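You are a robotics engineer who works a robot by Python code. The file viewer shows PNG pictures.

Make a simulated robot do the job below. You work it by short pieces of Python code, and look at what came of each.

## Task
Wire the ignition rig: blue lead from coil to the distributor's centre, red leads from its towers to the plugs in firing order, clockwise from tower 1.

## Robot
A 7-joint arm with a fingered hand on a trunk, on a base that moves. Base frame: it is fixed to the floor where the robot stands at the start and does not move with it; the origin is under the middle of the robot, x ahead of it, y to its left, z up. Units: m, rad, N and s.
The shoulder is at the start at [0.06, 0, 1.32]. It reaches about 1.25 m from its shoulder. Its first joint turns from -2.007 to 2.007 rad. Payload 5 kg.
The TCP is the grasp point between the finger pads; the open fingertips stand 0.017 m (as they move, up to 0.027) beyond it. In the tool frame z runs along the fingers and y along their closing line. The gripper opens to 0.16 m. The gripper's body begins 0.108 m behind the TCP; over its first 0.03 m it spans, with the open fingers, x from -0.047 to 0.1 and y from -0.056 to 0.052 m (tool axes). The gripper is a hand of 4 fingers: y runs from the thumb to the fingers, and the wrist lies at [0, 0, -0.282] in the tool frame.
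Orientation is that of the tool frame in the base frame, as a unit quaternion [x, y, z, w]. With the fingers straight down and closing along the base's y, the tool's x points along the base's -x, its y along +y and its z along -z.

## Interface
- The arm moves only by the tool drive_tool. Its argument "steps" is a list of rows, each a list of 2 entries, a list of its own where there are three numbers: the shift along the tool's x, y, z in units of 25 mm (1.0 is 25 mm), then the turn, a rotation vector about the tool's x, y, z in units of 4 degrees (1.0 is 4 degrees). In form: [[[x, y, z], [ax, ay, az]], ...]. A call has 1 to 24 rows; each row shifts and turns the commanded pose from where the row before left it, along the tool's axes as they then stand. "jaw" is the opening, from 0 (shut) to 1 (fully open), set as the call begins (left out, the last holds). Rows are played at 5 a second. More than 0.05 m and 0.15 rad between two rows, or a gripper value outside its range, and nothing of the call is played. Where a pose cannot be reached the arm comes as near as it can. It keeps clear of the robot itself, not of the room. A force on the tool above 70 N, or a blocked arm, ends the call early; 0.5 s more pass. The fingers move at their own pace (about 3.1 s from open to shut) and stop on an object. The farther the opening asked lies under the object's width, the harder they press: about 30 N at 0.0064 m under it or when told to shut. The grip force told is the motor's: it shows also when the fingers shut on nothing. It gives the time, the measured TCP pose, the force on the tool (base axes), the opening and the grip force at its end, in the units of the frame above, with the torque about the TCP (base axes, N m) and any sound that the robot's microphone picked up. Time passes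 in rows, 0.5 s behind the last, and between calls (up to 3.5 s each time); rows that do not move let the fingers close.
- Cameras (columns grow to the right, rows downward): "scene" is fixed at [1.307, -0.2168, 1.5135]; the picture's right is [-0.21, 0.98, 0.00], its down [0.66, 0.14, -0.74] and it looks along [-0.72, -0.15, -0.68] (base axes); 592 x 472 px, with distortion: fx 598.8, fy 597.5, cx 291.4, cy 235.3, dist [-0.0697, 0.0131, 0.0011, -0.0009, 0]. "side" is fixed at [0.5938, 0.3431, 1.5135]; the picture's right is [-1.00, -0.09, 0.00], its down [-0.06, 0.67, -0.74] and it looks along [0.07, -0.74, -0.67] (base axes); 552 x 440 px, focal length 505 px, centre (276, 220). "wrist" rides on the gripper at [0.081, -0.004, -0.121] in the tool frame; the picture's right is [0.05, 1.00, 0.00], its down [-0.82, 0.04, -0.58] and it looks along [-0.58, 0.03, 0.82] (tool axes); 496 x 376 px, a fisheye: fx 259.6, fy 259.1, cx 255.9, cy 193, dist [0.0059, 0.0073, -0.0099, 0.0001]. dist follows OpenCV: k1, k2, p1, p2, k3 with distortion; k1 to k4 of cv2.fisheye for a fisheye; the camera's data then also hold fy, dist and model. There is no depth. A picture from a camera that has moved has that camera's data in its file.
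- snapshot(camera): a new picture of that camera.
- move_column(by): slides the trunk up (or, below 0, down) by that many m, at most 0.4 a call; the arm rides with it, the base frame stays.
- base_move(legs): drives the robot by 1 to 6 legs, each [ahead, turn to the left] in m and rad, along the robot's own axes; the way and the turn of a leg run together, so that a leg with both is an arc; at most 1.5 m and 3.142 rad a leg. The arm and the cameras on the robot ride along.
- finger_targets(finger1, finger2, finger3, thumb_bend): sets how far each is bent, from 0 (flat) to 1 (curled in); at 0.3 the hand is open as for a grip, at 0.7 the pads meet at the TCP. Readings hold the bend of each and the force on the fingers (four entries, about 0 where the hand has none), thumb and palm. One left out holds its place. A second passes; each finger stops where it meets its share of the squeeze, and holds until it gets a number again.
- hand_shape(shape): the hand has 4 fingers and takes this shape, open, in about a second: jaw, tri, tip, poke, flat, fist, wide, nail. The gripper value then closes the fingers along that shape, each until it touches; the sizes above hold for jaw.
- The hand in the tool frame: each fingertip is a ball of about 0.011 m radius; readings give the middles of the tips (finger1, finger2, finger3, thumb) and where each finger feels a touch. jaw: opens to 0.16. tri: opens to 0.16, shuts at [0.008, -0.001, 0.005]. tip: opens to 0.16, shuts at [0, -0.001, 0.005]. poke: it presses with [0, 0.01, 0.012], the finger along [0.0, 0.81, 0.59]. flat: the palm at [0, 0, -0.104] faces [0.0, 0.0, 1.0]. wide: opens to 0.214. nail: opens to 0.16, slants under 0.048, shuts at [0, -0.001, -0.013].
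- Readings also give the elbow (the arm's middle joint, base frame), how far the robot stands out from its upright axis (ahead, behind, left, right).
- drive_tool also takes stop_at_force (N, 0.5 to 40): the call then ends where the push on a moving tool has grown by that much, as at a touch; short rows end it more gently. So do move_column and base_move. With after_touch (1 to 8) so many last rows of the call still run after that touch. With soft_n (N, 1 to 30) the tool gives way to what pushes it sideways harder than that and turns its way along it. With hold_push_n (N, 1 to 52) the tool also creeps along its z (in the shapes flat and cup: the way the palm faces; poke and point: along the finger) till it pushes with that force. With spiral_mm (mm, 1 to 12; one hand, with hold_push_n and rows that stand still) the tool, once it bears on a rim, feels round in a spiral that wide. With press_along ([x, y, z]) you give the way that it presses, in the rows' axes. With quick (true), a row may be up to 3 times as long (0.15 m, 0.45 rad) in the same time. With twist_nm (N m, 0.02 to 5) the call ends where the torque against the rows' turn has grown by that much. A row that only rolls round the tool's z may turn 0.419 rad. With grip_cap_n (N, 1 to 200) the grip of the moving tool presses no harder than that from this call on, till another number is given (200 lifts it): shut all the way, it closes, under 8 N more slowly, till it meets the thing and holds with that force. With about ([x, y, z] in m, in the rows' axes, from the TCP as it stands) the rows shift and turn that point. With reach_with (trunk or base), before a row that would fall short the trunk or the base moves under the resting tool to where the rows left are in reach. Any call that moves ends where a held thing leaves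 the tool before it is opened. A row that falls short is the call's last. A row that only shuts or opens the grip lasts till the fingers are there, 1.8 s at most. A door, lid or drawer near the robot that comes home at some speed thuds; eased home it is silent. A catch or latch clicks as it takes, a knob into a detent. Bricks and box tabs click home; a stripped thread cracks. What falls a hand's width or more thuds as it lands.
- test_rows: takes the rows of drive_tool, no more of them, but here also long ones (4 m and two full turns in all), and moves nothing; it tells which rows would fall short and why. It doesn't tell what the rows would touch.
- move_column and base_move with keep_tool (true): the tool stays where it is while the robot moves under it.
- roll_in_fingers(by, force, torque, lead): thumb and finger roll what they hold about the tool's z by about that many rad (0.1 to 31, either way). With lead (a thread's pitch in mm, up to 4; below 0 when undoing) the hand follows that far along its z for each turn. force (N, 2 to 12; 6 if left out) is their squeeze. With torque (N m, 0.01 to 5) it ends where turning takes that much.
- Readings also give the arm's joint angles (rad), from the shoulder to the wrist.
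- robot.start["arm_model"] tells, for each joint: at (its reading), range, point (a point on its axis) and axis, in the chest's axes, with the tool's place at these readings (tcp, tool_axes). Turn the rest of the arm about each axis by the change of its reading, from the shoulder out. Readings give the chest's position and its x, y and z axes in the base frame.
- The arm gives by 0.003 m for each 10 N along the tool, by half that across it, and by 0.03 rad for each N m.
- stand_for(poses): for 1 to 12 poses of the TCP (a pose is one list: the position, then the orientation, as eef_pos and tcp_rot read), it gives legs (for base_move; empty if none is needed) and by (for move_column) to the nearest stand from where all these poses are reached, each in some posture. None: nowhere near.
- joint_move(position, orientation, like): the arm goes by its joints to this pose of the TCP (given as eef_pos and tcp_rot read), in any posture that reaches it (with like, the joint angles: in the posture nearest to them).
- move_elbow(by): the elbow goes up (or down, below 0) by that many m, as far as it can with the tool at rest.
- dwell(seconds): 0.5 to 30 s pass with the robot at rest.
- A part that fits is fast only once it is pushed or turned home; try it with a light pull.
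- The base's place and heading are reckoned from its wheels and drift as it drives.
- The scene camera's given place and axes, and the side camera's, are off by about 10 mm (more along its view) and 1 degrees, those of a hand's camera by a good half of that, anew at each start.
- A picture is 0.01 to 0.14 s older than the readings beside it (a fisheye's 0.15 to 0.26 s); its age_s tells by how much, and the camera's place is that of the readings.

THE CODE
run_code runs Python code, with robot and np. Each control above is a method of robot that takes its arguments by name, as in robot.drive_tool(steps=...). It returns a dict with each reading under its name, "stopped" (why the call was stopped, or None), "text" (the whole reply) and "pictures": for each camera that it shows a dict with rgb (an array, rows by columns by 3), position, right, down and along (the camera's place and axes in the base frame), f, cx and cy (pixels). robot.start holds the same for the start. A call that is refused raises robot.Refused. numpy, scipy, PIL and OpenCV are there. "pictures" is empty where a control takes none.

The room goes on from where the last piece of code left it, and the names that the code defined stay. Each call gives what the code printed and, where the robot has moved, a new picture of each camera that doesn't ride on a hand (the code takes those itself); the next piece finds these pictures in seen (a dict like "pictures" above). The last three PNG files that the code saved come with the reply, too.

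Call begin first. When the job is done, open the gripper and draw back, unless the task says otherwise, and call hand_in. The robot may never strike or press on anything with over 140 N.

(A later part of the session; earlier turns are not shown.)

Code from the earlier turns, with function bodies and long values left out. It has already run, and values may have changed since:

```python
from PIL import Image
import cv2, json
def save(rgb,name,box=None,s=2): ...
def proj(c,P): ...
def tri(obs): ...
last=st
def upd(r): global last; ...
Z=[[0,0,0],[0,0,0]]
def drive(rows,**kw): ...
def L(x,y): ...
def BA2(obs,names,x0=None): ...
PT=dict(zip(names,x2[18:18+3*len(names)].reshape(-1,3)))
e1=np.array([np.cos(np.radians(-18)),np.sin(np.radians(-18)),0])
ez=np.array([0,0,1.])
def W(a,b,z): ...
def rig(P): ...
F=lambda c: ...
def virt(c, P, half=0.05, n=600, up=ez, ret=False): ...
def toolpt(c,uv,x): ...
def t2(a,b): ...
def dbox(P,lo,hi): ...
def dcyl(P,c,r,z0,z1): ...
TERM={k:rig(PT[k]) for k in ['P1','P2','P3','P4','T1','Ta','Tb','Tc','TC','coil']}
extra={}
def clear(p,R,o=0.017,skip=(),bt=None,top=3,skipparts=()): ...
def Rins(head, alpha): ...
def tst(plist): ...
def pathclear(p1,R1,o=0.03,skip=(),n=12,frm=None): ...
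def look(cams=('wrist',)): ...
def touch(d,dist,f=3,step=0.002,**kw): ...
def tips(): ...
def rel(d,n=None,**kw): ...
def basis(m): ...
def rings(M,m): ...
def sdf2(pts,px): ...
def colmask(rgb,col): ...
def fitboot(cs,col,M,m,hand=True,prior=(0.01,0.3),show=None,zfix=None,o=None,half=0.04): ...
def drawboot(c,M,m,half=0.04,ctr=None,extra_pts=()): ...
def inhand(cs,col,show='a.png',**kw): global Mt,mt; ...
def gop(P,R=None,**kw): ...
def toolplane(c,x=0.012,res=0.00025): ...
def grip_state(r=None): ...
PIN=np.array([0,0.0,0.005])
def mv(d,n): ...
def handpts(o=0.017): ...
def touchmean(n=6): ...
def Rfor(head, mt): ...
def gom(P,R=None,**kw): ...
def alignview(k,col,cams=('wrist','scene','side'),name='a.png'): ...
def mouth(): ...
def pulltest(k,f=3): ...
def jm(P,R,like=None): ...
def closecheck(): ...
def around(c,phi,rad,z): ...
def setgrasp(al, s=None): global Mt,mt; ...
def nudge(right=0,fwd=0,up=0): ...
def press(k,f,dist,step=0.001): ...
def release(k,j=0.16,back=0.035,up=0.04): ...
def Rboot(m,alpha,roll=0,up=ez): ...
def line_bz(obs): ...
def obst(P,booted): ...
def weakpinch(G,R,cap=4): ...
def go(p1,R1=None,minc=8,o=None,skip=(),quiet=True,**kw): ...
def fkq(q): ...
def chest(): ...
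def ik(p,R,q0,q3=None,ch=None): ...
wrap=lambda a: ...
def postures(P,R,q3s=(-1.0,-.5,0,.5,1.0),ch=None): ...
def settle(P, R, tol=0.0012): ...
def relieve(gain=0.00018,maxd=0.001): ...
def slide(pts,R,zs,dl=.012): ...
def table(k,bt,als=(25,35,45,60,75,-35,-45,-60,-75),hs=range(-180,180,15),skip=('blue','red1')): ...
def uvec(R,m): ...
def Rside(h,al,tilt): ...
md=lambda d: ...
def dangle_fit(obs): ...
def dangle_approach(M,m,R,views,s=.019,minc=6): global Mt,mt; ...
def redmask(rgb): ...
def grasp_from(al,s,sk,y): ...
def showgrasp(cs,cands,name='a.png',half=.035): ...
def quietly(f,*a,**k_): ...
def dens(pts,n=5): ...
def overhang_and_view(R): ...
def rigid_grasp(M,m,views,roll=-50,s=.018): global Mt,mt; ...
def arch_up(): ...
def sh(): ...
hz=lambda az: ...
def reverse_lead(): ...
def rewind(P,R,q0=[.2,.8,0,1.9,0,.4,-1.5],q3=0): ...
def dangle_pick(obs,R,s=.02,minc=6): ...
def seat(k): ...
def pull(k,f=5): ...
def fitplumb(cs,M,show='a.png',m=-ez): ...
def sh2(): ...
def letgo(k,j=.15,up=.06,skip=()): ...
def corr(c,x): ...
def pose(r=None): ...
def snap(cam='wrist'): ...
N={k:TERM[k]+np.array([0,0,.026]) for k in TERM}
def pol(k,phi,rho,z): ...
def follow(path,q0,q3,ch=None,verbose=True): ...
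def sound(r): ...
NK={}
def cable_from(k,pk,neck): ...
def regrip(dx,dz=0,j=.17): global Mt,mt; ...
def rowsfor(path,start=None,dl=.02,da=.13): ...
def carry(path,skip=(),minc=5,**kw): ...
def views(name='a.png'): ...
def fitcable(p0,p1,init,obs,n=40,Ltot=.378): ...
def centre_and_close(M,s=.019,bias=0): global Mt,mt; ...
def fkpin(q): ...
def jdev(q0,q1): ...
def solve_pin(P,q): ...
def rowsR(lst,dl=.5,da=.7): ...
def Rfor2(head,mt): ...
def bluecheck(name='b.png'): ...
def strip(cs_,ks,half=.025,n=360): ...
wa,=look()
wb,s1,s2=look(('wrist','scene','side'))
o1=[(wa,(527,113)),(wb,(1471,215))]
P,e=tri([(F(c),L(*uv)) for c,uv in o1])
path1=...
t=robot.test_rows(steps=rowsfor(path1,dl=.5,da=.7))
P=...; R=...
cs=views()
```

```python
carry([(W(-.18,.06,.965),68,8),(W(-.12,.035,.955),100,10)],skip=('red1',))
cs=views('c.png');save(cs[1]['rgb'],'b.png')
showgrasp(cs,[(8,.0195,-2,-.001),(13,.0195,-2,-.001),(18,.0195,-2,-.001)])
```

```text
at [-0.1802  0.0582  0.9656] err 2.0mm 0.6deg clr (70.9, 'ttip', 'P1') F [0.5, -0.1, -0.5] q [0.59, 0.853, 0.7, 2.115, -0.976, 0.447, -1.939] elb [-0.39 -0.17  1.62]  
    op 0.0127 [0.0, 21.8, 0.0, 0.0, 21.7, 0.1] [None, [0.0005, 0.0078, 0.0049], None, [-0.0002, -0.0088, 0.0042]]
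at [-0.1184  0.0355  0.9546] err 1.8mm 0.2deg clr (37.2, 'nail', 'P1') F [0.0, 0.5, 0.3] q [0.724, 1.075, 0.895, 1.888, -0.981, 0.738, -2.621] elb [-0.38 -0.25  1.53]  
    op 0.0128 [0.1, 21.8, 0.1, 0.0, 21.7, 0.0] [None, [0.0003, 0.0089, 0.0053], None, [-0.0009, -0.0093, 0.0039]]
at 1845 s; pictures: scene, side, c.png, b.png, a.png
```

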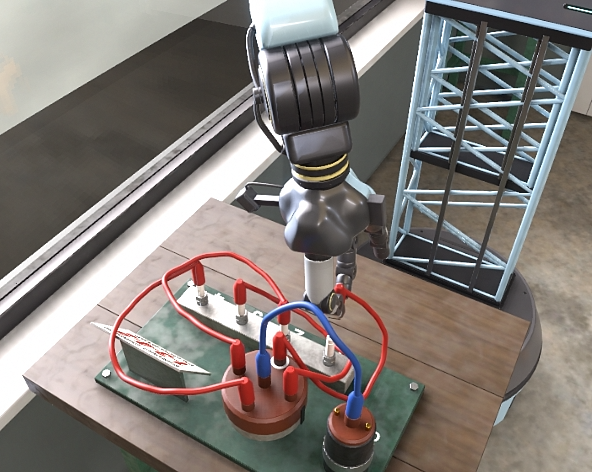

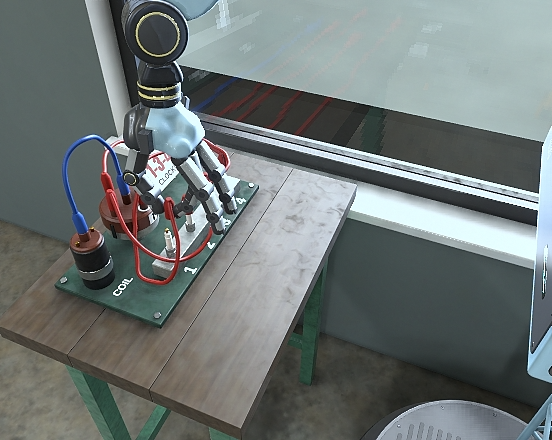

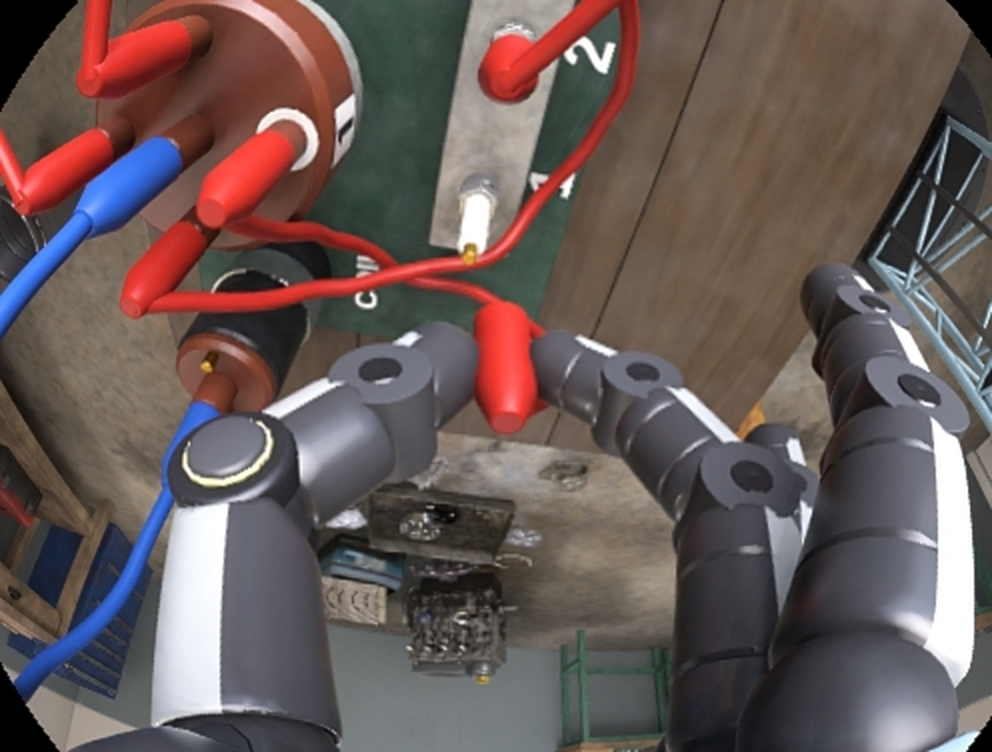

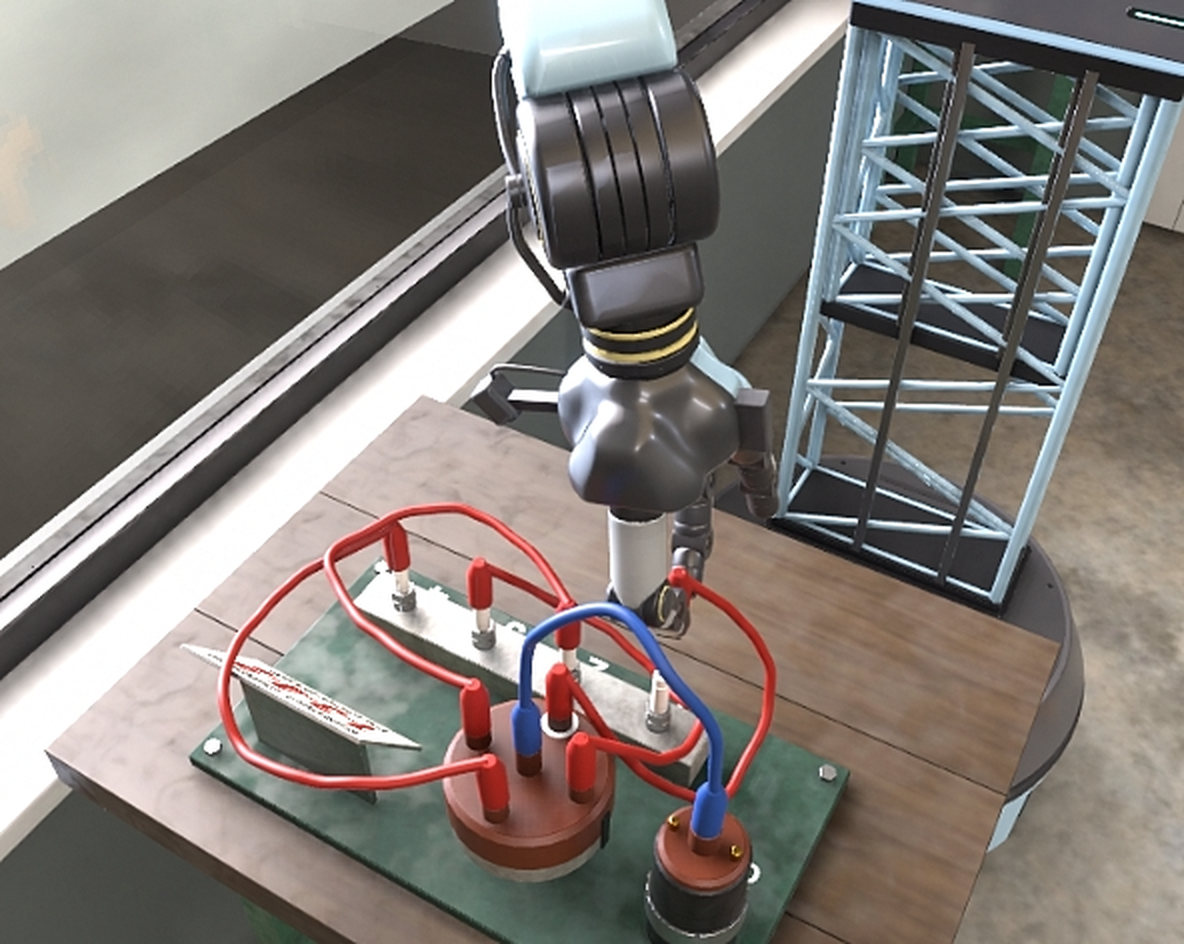

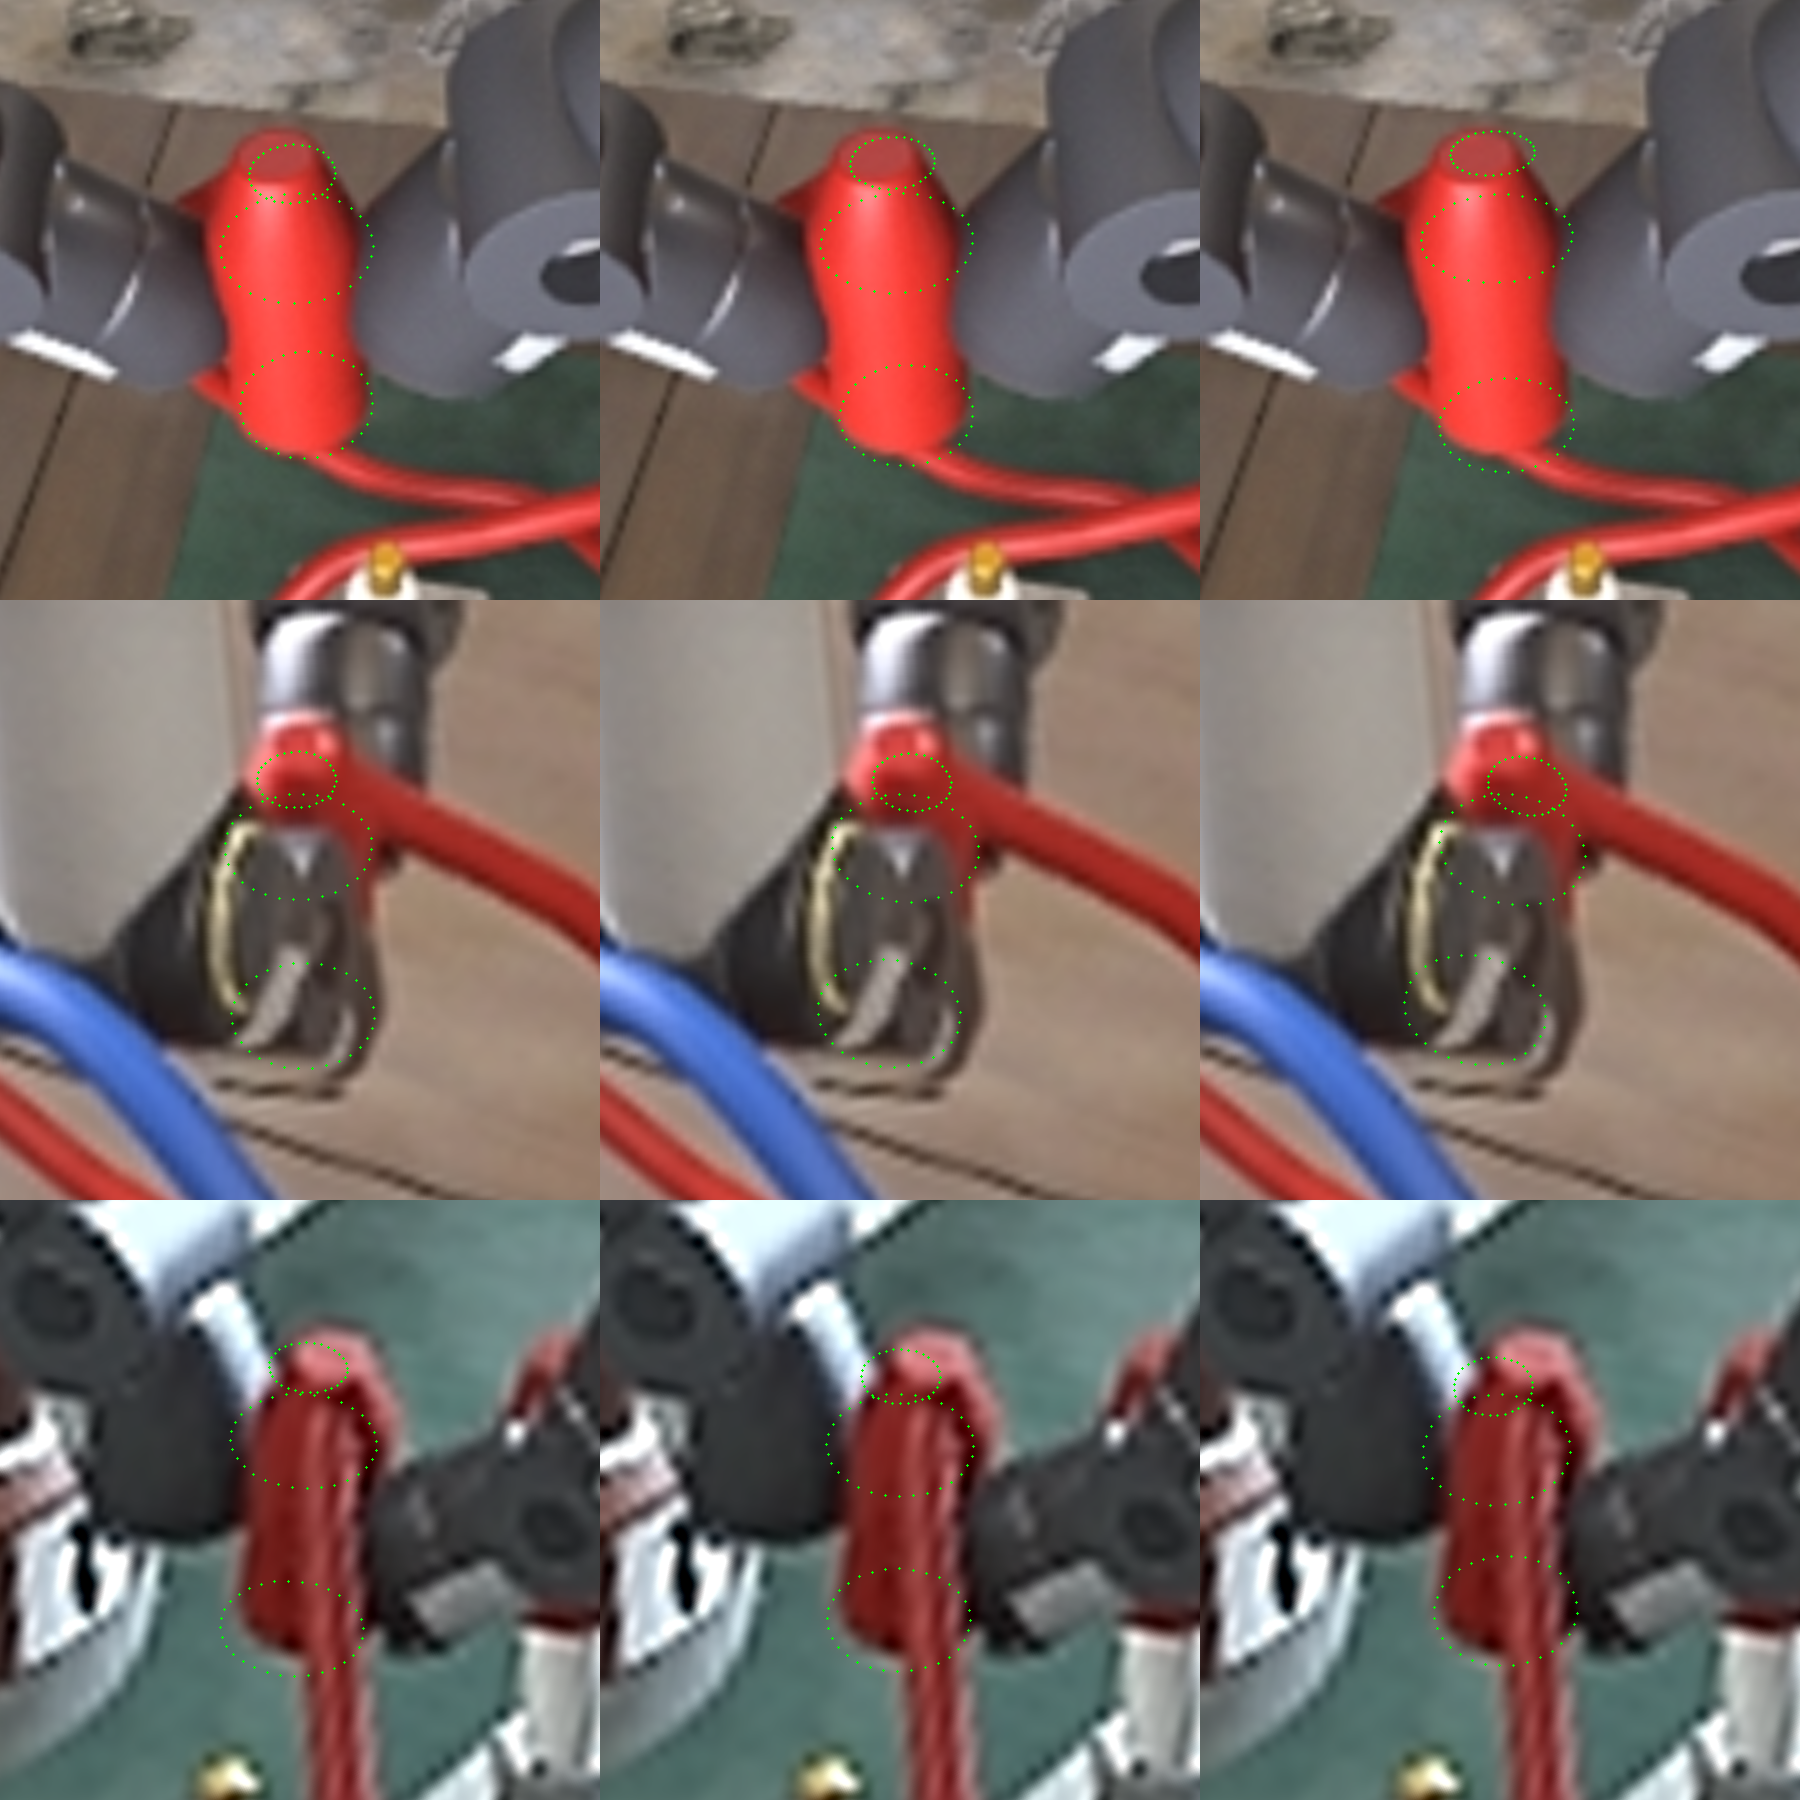

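```python
Mt,mt=grasp_from(12,.018,-3.5,0)
Ri=Rfor(106,mt)
print(clear(PT['P1']-.015*ez-Ri@Mt,Ri,.014,skip=('P1','red1'),top=4))
gom(PT['P1']+.025*ez,Ri,skip=('red1',),dl=.008,minc=3)
gom(PT['P1']+.007*ez,Ri,skip=('P1','red1'),dl=.006,stop_at_force=5,minc=3)
cs=alignview('P1','red')
```

```text
[(13.1, 't', 'red3'), (16.6, 't', 'T1'), (19.9, 't', 'Ta'), (23.1, 't', 'dist')]
at [-0.1068  0.0374  0.944 ] err 2.7mm 0.3deg clr (26.3, 't', 'T1') F [0.0, 0.5, -0.2] q [0.716, 1.161, 0.93, 1.775, -0.927, 0.874, -2.803] elb [-0.36 -0.25  1.5 ]  
   mouth [-0.1068  0.0374  0.9263]
at [-0.1056  0.0348  0.9254] err 0.6mm 0.4deg clr (20.9, 't', 'T1') F [0.1, 0.9, 0.3] q [0.705, 1.183, 0.909, 1.763, -0.939, 0.857, -2.794] elb [-0.36 -0.25  1.49]  
   mouth [-0.1056  0.0348  0.9077]
at 1848 s; pictures: scene, side, a.png
```

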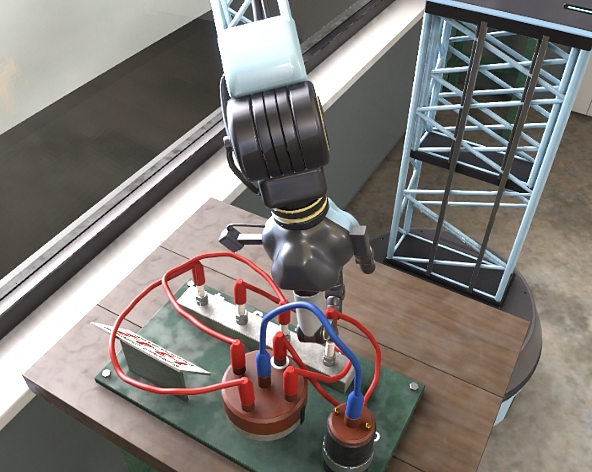

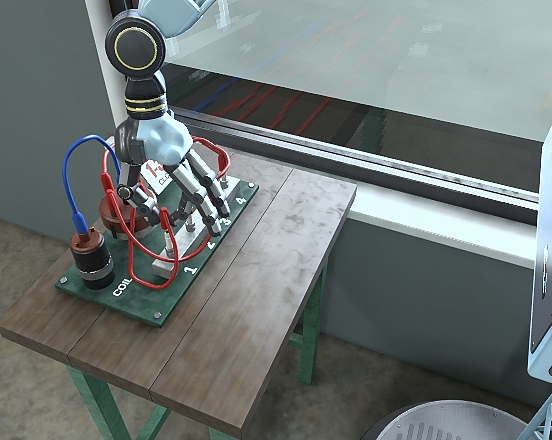

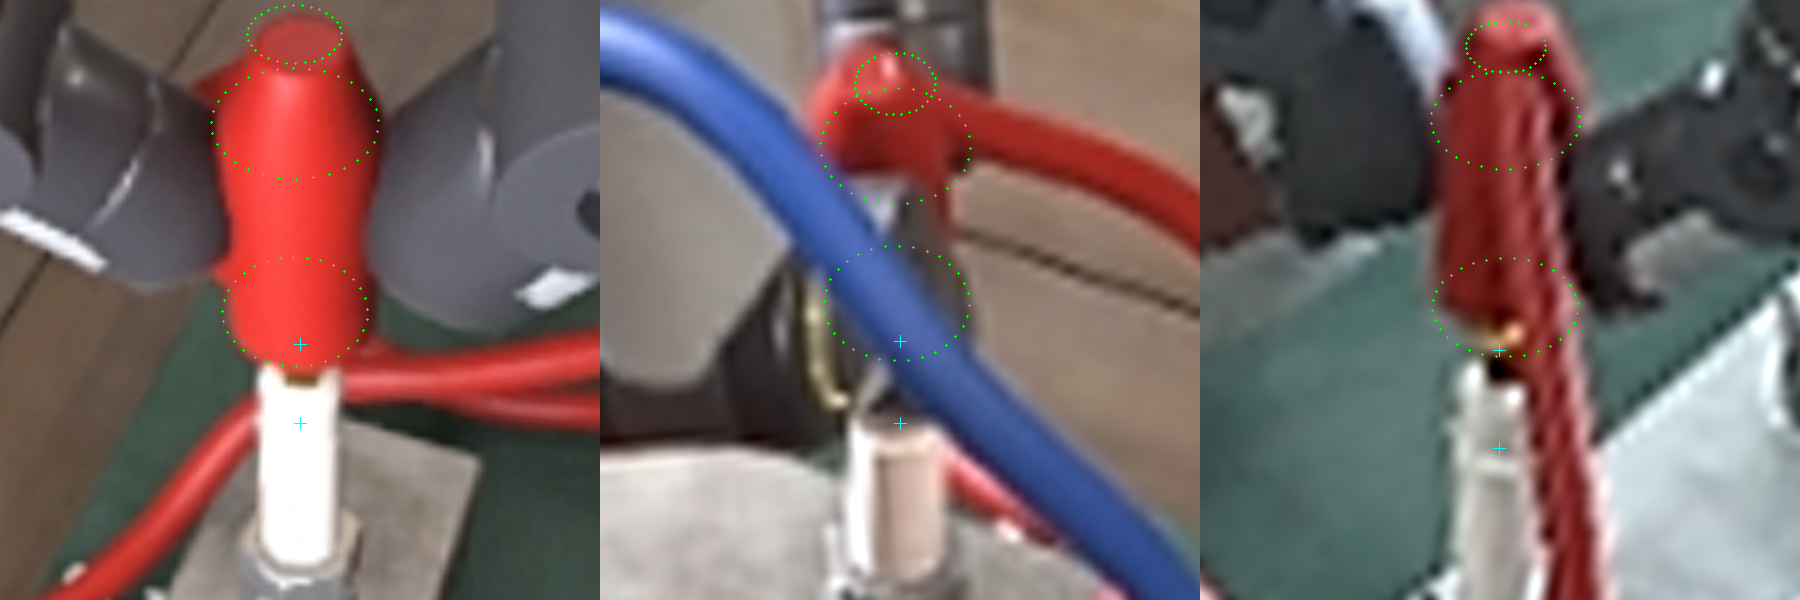

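```python
nudge(0,1.7,-1)
ok=seat('P1');print(ok)
cs=alignview('P1','red')
```

```text
press 4 mouth-PT [-0.9  0.5 -8.4] F [-0.5, 0.3, 0.4] T [0.0, 0.01, 0.0] ff [0.0, 22.9, 0.0, 0.0, 22.6, 0.0] HEARD None | stopped in row 17: the force on the tool
  side force [-0.7  0.4  0.6] shift [-0.12  0.06  0.  ]
press 12 mouth-PT [ -0.1   0.4 -13.5] F [-1.8, -0.2, -2.1] T [0.03, -0.01, -0.01] ff [0.0, 24.2, 0.0, 0.1, 23.2, 0.1] HEARD None | stopped in row 19: the force on the tool
  side force [-0.6  0.2 -2.9] shift [-0.1   0.04  0.  ]
press 16 mouth-PT [ -0.9   1.  -17. ] F [-1.1, -0.6, 3.4] T [0.02, -0.01, -0.04] ff [0.1, 25.6, 0.0, 0.1, 24.6, 0.0] HEARD snap | stopped in row 21: the force on the tool
True
at 1867 s; pictures: scene, side, a.png
```

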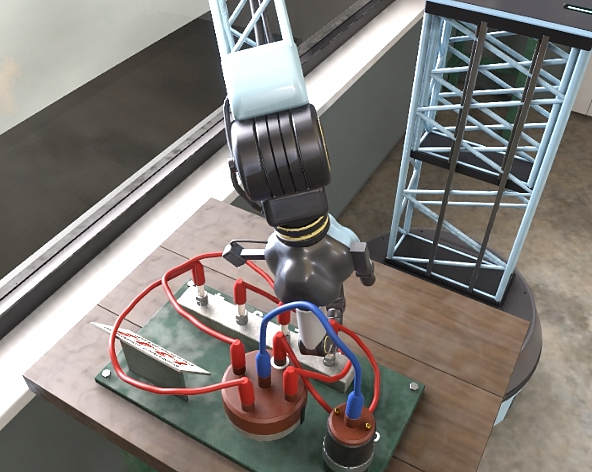

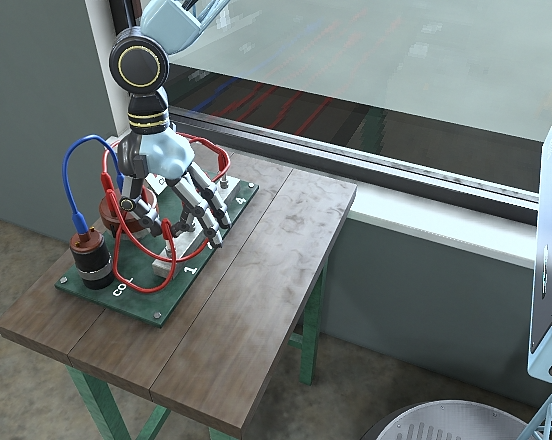

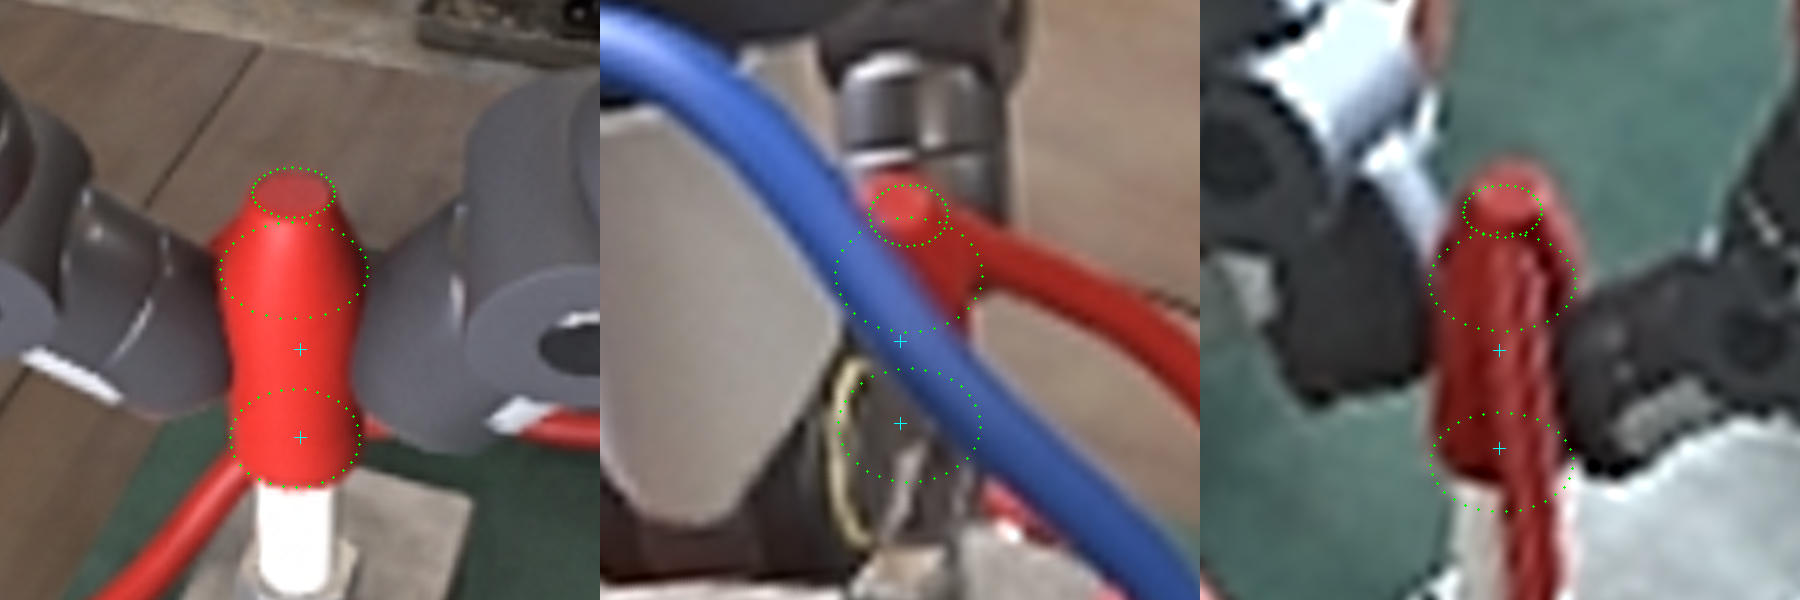

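```python
r=press('P1',10,.006,.0005)
letgo('P1',j=.15,up=.07,skip=('red1','red3'))
gop(W(-.20,.0,1.05),Rins(70,10),skip=('red1',))
drive([Z]*2,jaw=1);drive([Z]*6)
gop(W(-.20,-.04,1.04),Rins(0,15),skip=('red1',))
cs=views('a.png');save(cs[1]['rgb'],'b.png');save(cs[2]['rgb'],'c.png')
```

```text
press 10 mouth-PT [ -0.9   0.8 -17.1] F [0.7, -0.2, 2.7] T [-0.02, -0.02, -0.01] ff [0.0, 25.3, 0.0, 0.0, 25.0, 0.1] HEARD None | stopped in row 10: the force on the tool
  t 1871.4 op 0.0232 F 0.0 [0.1, 0.0, 0.0, 0.0, 0.0, 0.0] tips [[29.5, 123.5, -14.3], [-0.1, 22.7, 5.8], [-29.8, 123.6, -15.3], [-0.1, -24.7, 3.9]] touch [] 
at [-0.1064  0.0348  0.9692] err 2.1mm 0.2deg clr (17.0, 't', 'T1') F [-0.2, -1.1, 0.2] q [0.724, 1.119, 0.944, 1.784, -0.885, 0.89, -2.81] elb [-0.37 -0.25  1.51]  
at [-0.2005  0.0015  1.051 ] err 1.9mm 0.1deg clr (20.8, 'ttip', 'P1') F [-1.0, 0.3, -0.3] q [0.876, 0.756, 0.911, 2.164, -0.813, 0.571, -2.204] elb [-0.48 -0.23  1.66]  
at [-0.2005 -0.0411  1.0398] err 1.3mm 0.1deg clr (96.9, 'nail', 'P2') F [-0.6, -0.2, -1.0] q [0.33, 0.51, 0.209, 2.304, -0.634, 0.099, -1.108] elb [-0.47 -0.05  1.74]
at 1884 s; pictures: scene, side, a.png, b.png, c.png
```

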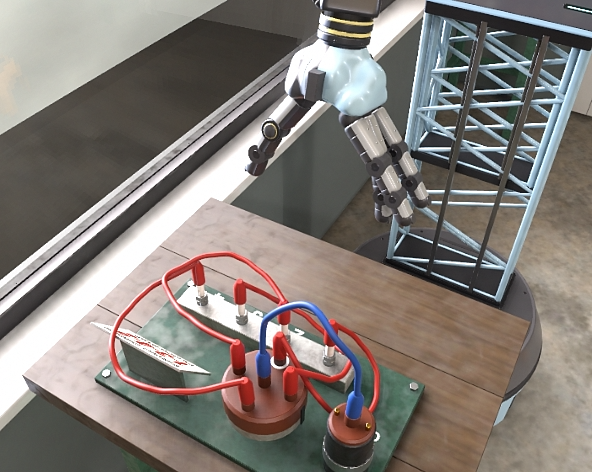

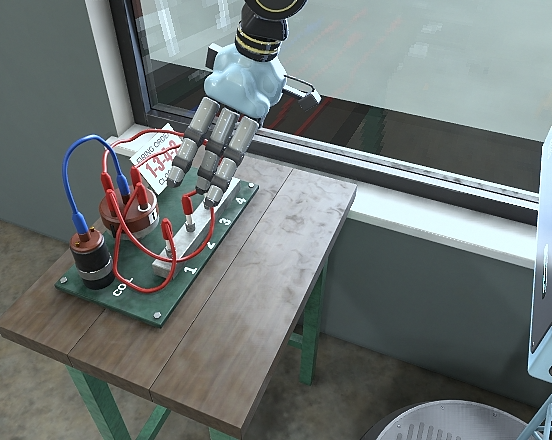

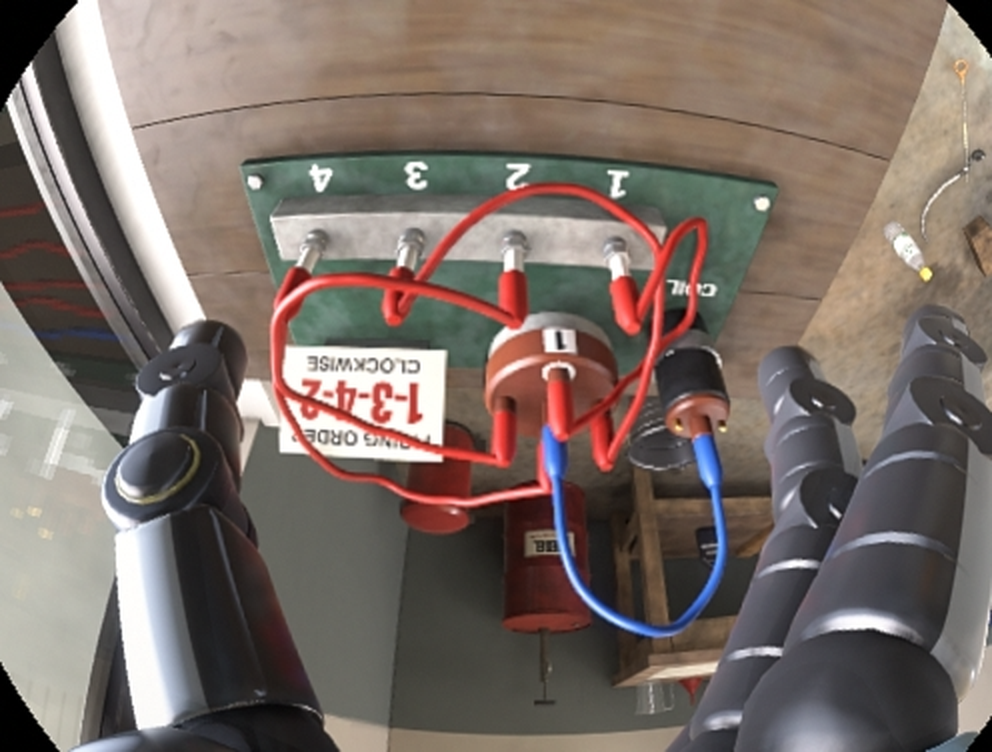

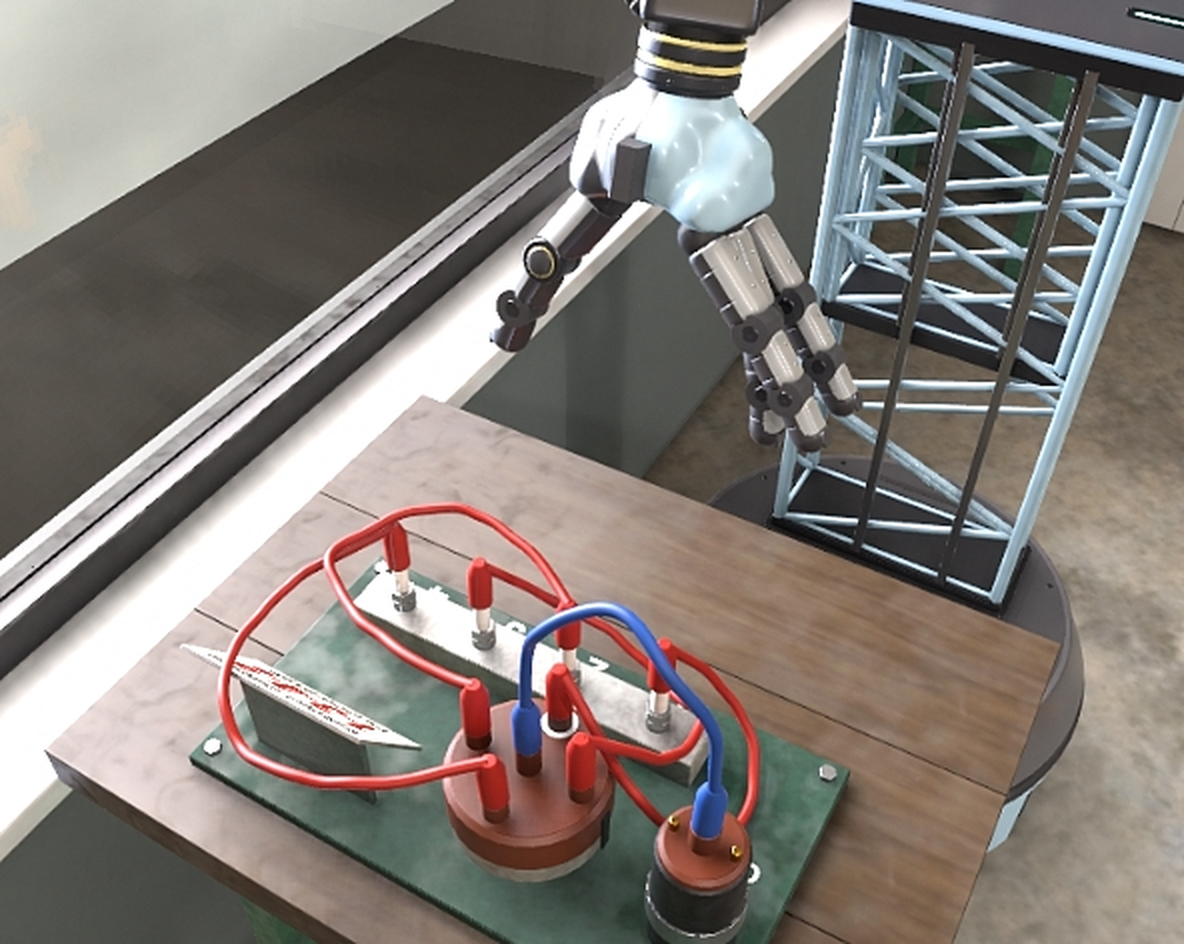

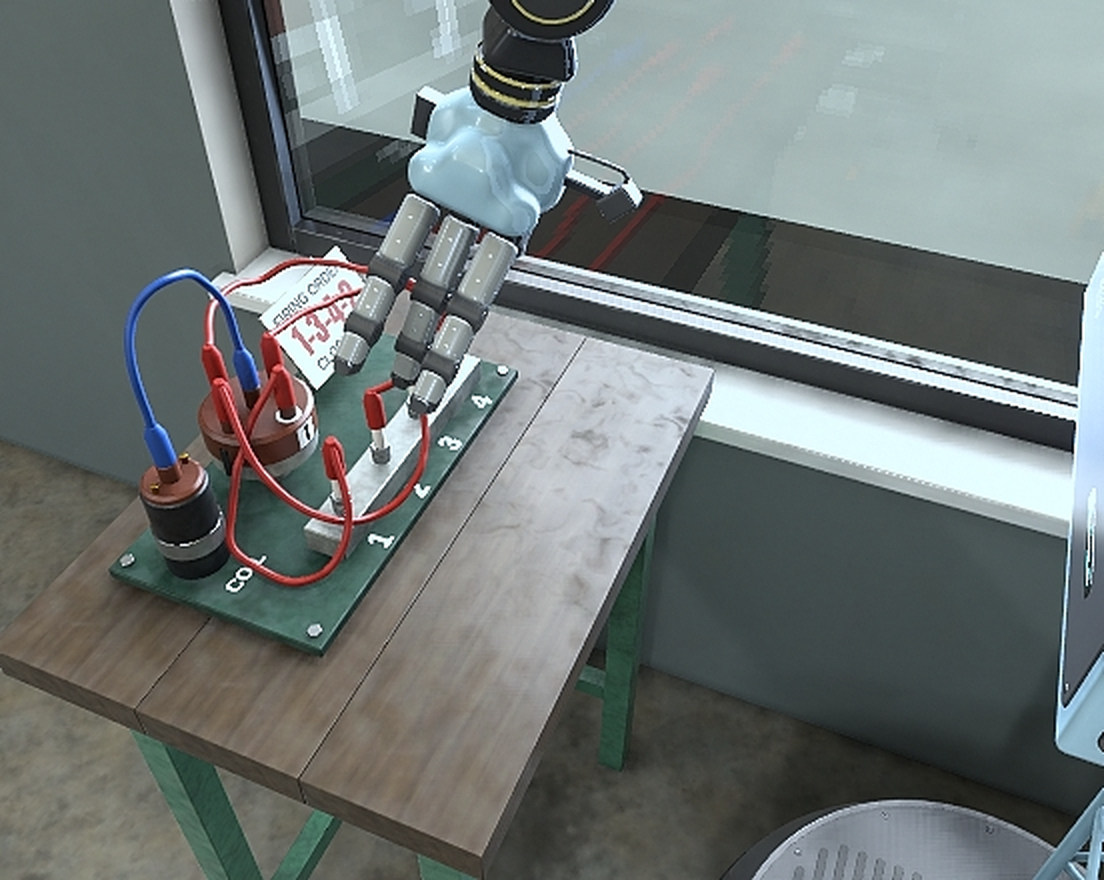

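```python
extra['red1']=(dens(np.array([N['T1'],[-.035,.05,.90],[-.05,.11,.85],[-.09,.15,.835],[-.125,.14,.85],[-.125,.09,.895],N['P1']]),5),.004)
VW={}
for k in('P1','P2','P3','P4'):
    gop(W(-.215,TERM[k][1],.93),Rins(0,22),minc=15);VW[k]=[look()[0] for i in range(2)]
ims=[]
for k in VW:
    im=np.mean([virt(c,PT[k]-.012*ez,.04,450).astype(float) for c in VW[k]],0).astype(np.uint8)
    v=virt(VW[k][0],PT[k]-.012*ez,.04,450,ret=True)
    for dz in(0,-.005,-.01,-.015,-.02):
        u=proj(v,PT[k]+dz*ez-.0085*e1)[0];cv2.line(im,(int(u[0])-110,int(u[1])),(int(u[0])-70,int(u[1])),(0,255,255),1)
    ims.append(im)
Image.fromarray(np.hstack(ims)).save('a.png')
Image.fromarray(np.vstack([np.hstack([virt(VW[j][0],PT[k]-.004*ez,.03,300) for k in('coil','Ta','T1','TC','Tb','Tc')]) for j in('P1','P2','P3','P4')])).save('b.png')
```

```text
at [-0.2126  0.0352  0.9312] err 2.6mm 0.1deg clr (64.0, 'nail', 'red2') F [-0.1, -0.5, 0.2] q [-0.278, 0.773, -0.278, 2.384, -0.38, -0.41, -1.077] elb [-0.37  0.12  1.65]  
at [-0.218  -0.0354  0.9303] err 3.1mm 0.2deg clr (58.1, 'ttip', 'red2') F [0.8, -0.3, -0.3] q [-0.106, 0.773, -0.274, 2.381, -0.518, -0.436, -1.11] elb [-0.36  0.06  1.65]  
at [-0.2139 -0.1048  0.929 ] err 1.5mm 0.3deg clr (61.7, 'ttip', 'red2') F [-0.3, 0.2, -0.1] q [0.059, 0.78, -0.265, 2.339, -0.672, -0.431, -1.103] elb [-0.36 -0.01  1.65]  
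at [-0.2146 -0.1739  0.9293] err 0.9mm 0.5deg clr (39.8, 'i3', 'red2') F [0.2, 0.3, 0.1] q [0.225, 0.787, -0.248, 2.288, -0.846, -0.429, -1.084] elb [-0.36 -0.07  1.64]
at 1893 s; pictures: scene, side, a.png, b.png
```

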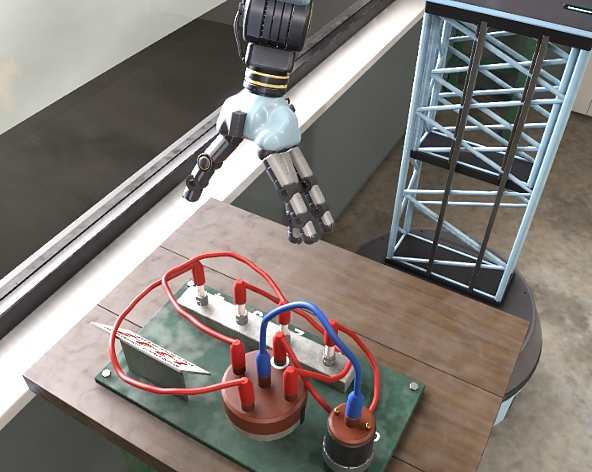

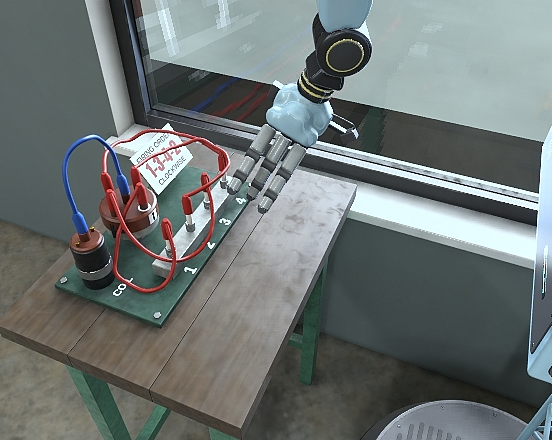

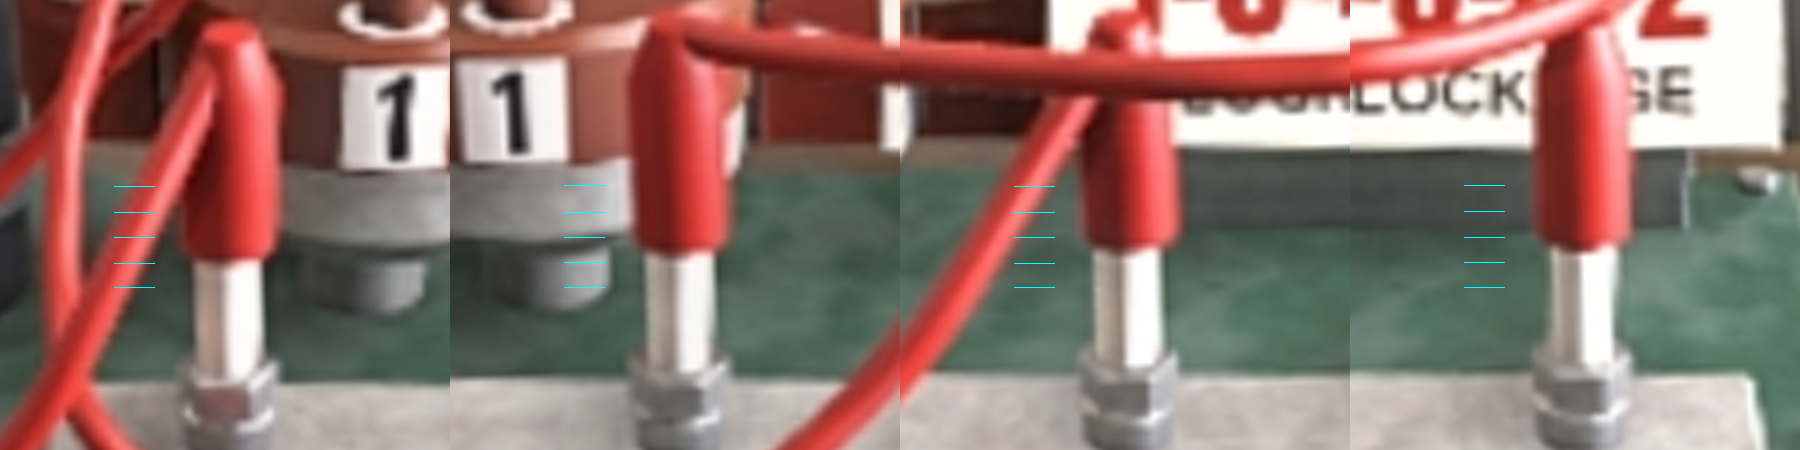

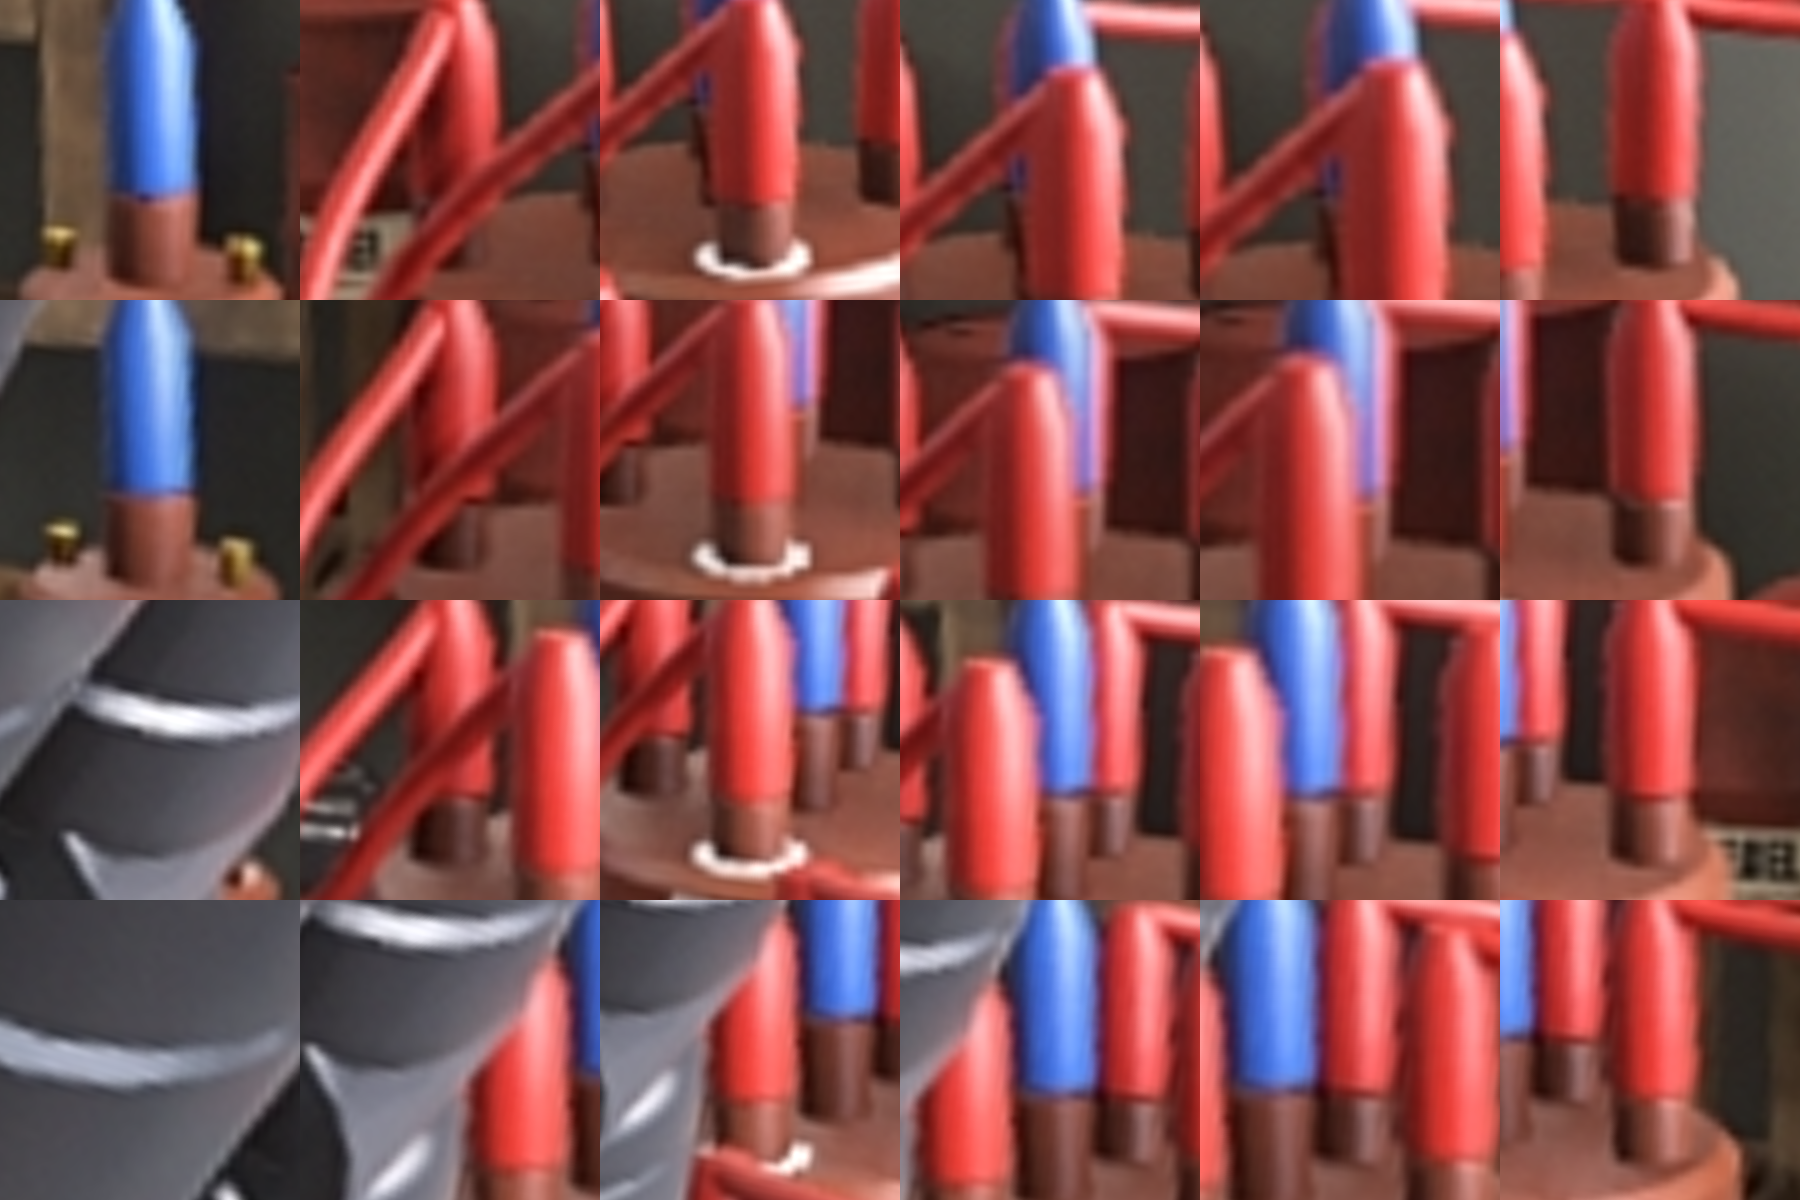

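```python
gop(W(-.22,-.12,1.08),Rins(0,12))
gop(W(-.25,-.08,1.22),Rins(0,8))
r=upd(robot.dwell(seconds=8));print(r.get('heard'),r['opening'],r['mean force'])
cs=views('a.png');save(cs[1]['rgb'],'b.png');save(cs[2]['rgb'],'c.png')
```

```text
at [-0.219  -0.1205  1.0821] err 2.4mm 0.4deg clr (39.7, 'i3', 'red2') F [0.3, 0.1, -0.6] q [0.923, 0.531, 0.723, 2.271, -0.869, 0.375, -1.072] elb [-0.55 -0.18  1.74]  
at [-0.2502 -0.0793  1.219 ] err 1.3mm 0.4deg clr (158.7, 'i3', 'P2') F [0.0, -0.4, -0.3] q [1.278, 0.318, 1.183, 2.246, -0.447, 0.674, -1.372] elb [-0.65 -0.13  1.79]  
None 0.1589 [0.1, 0.01, 0.02]
at 1905 s; pictures: scene, side, a.png, b.png, c.png
```

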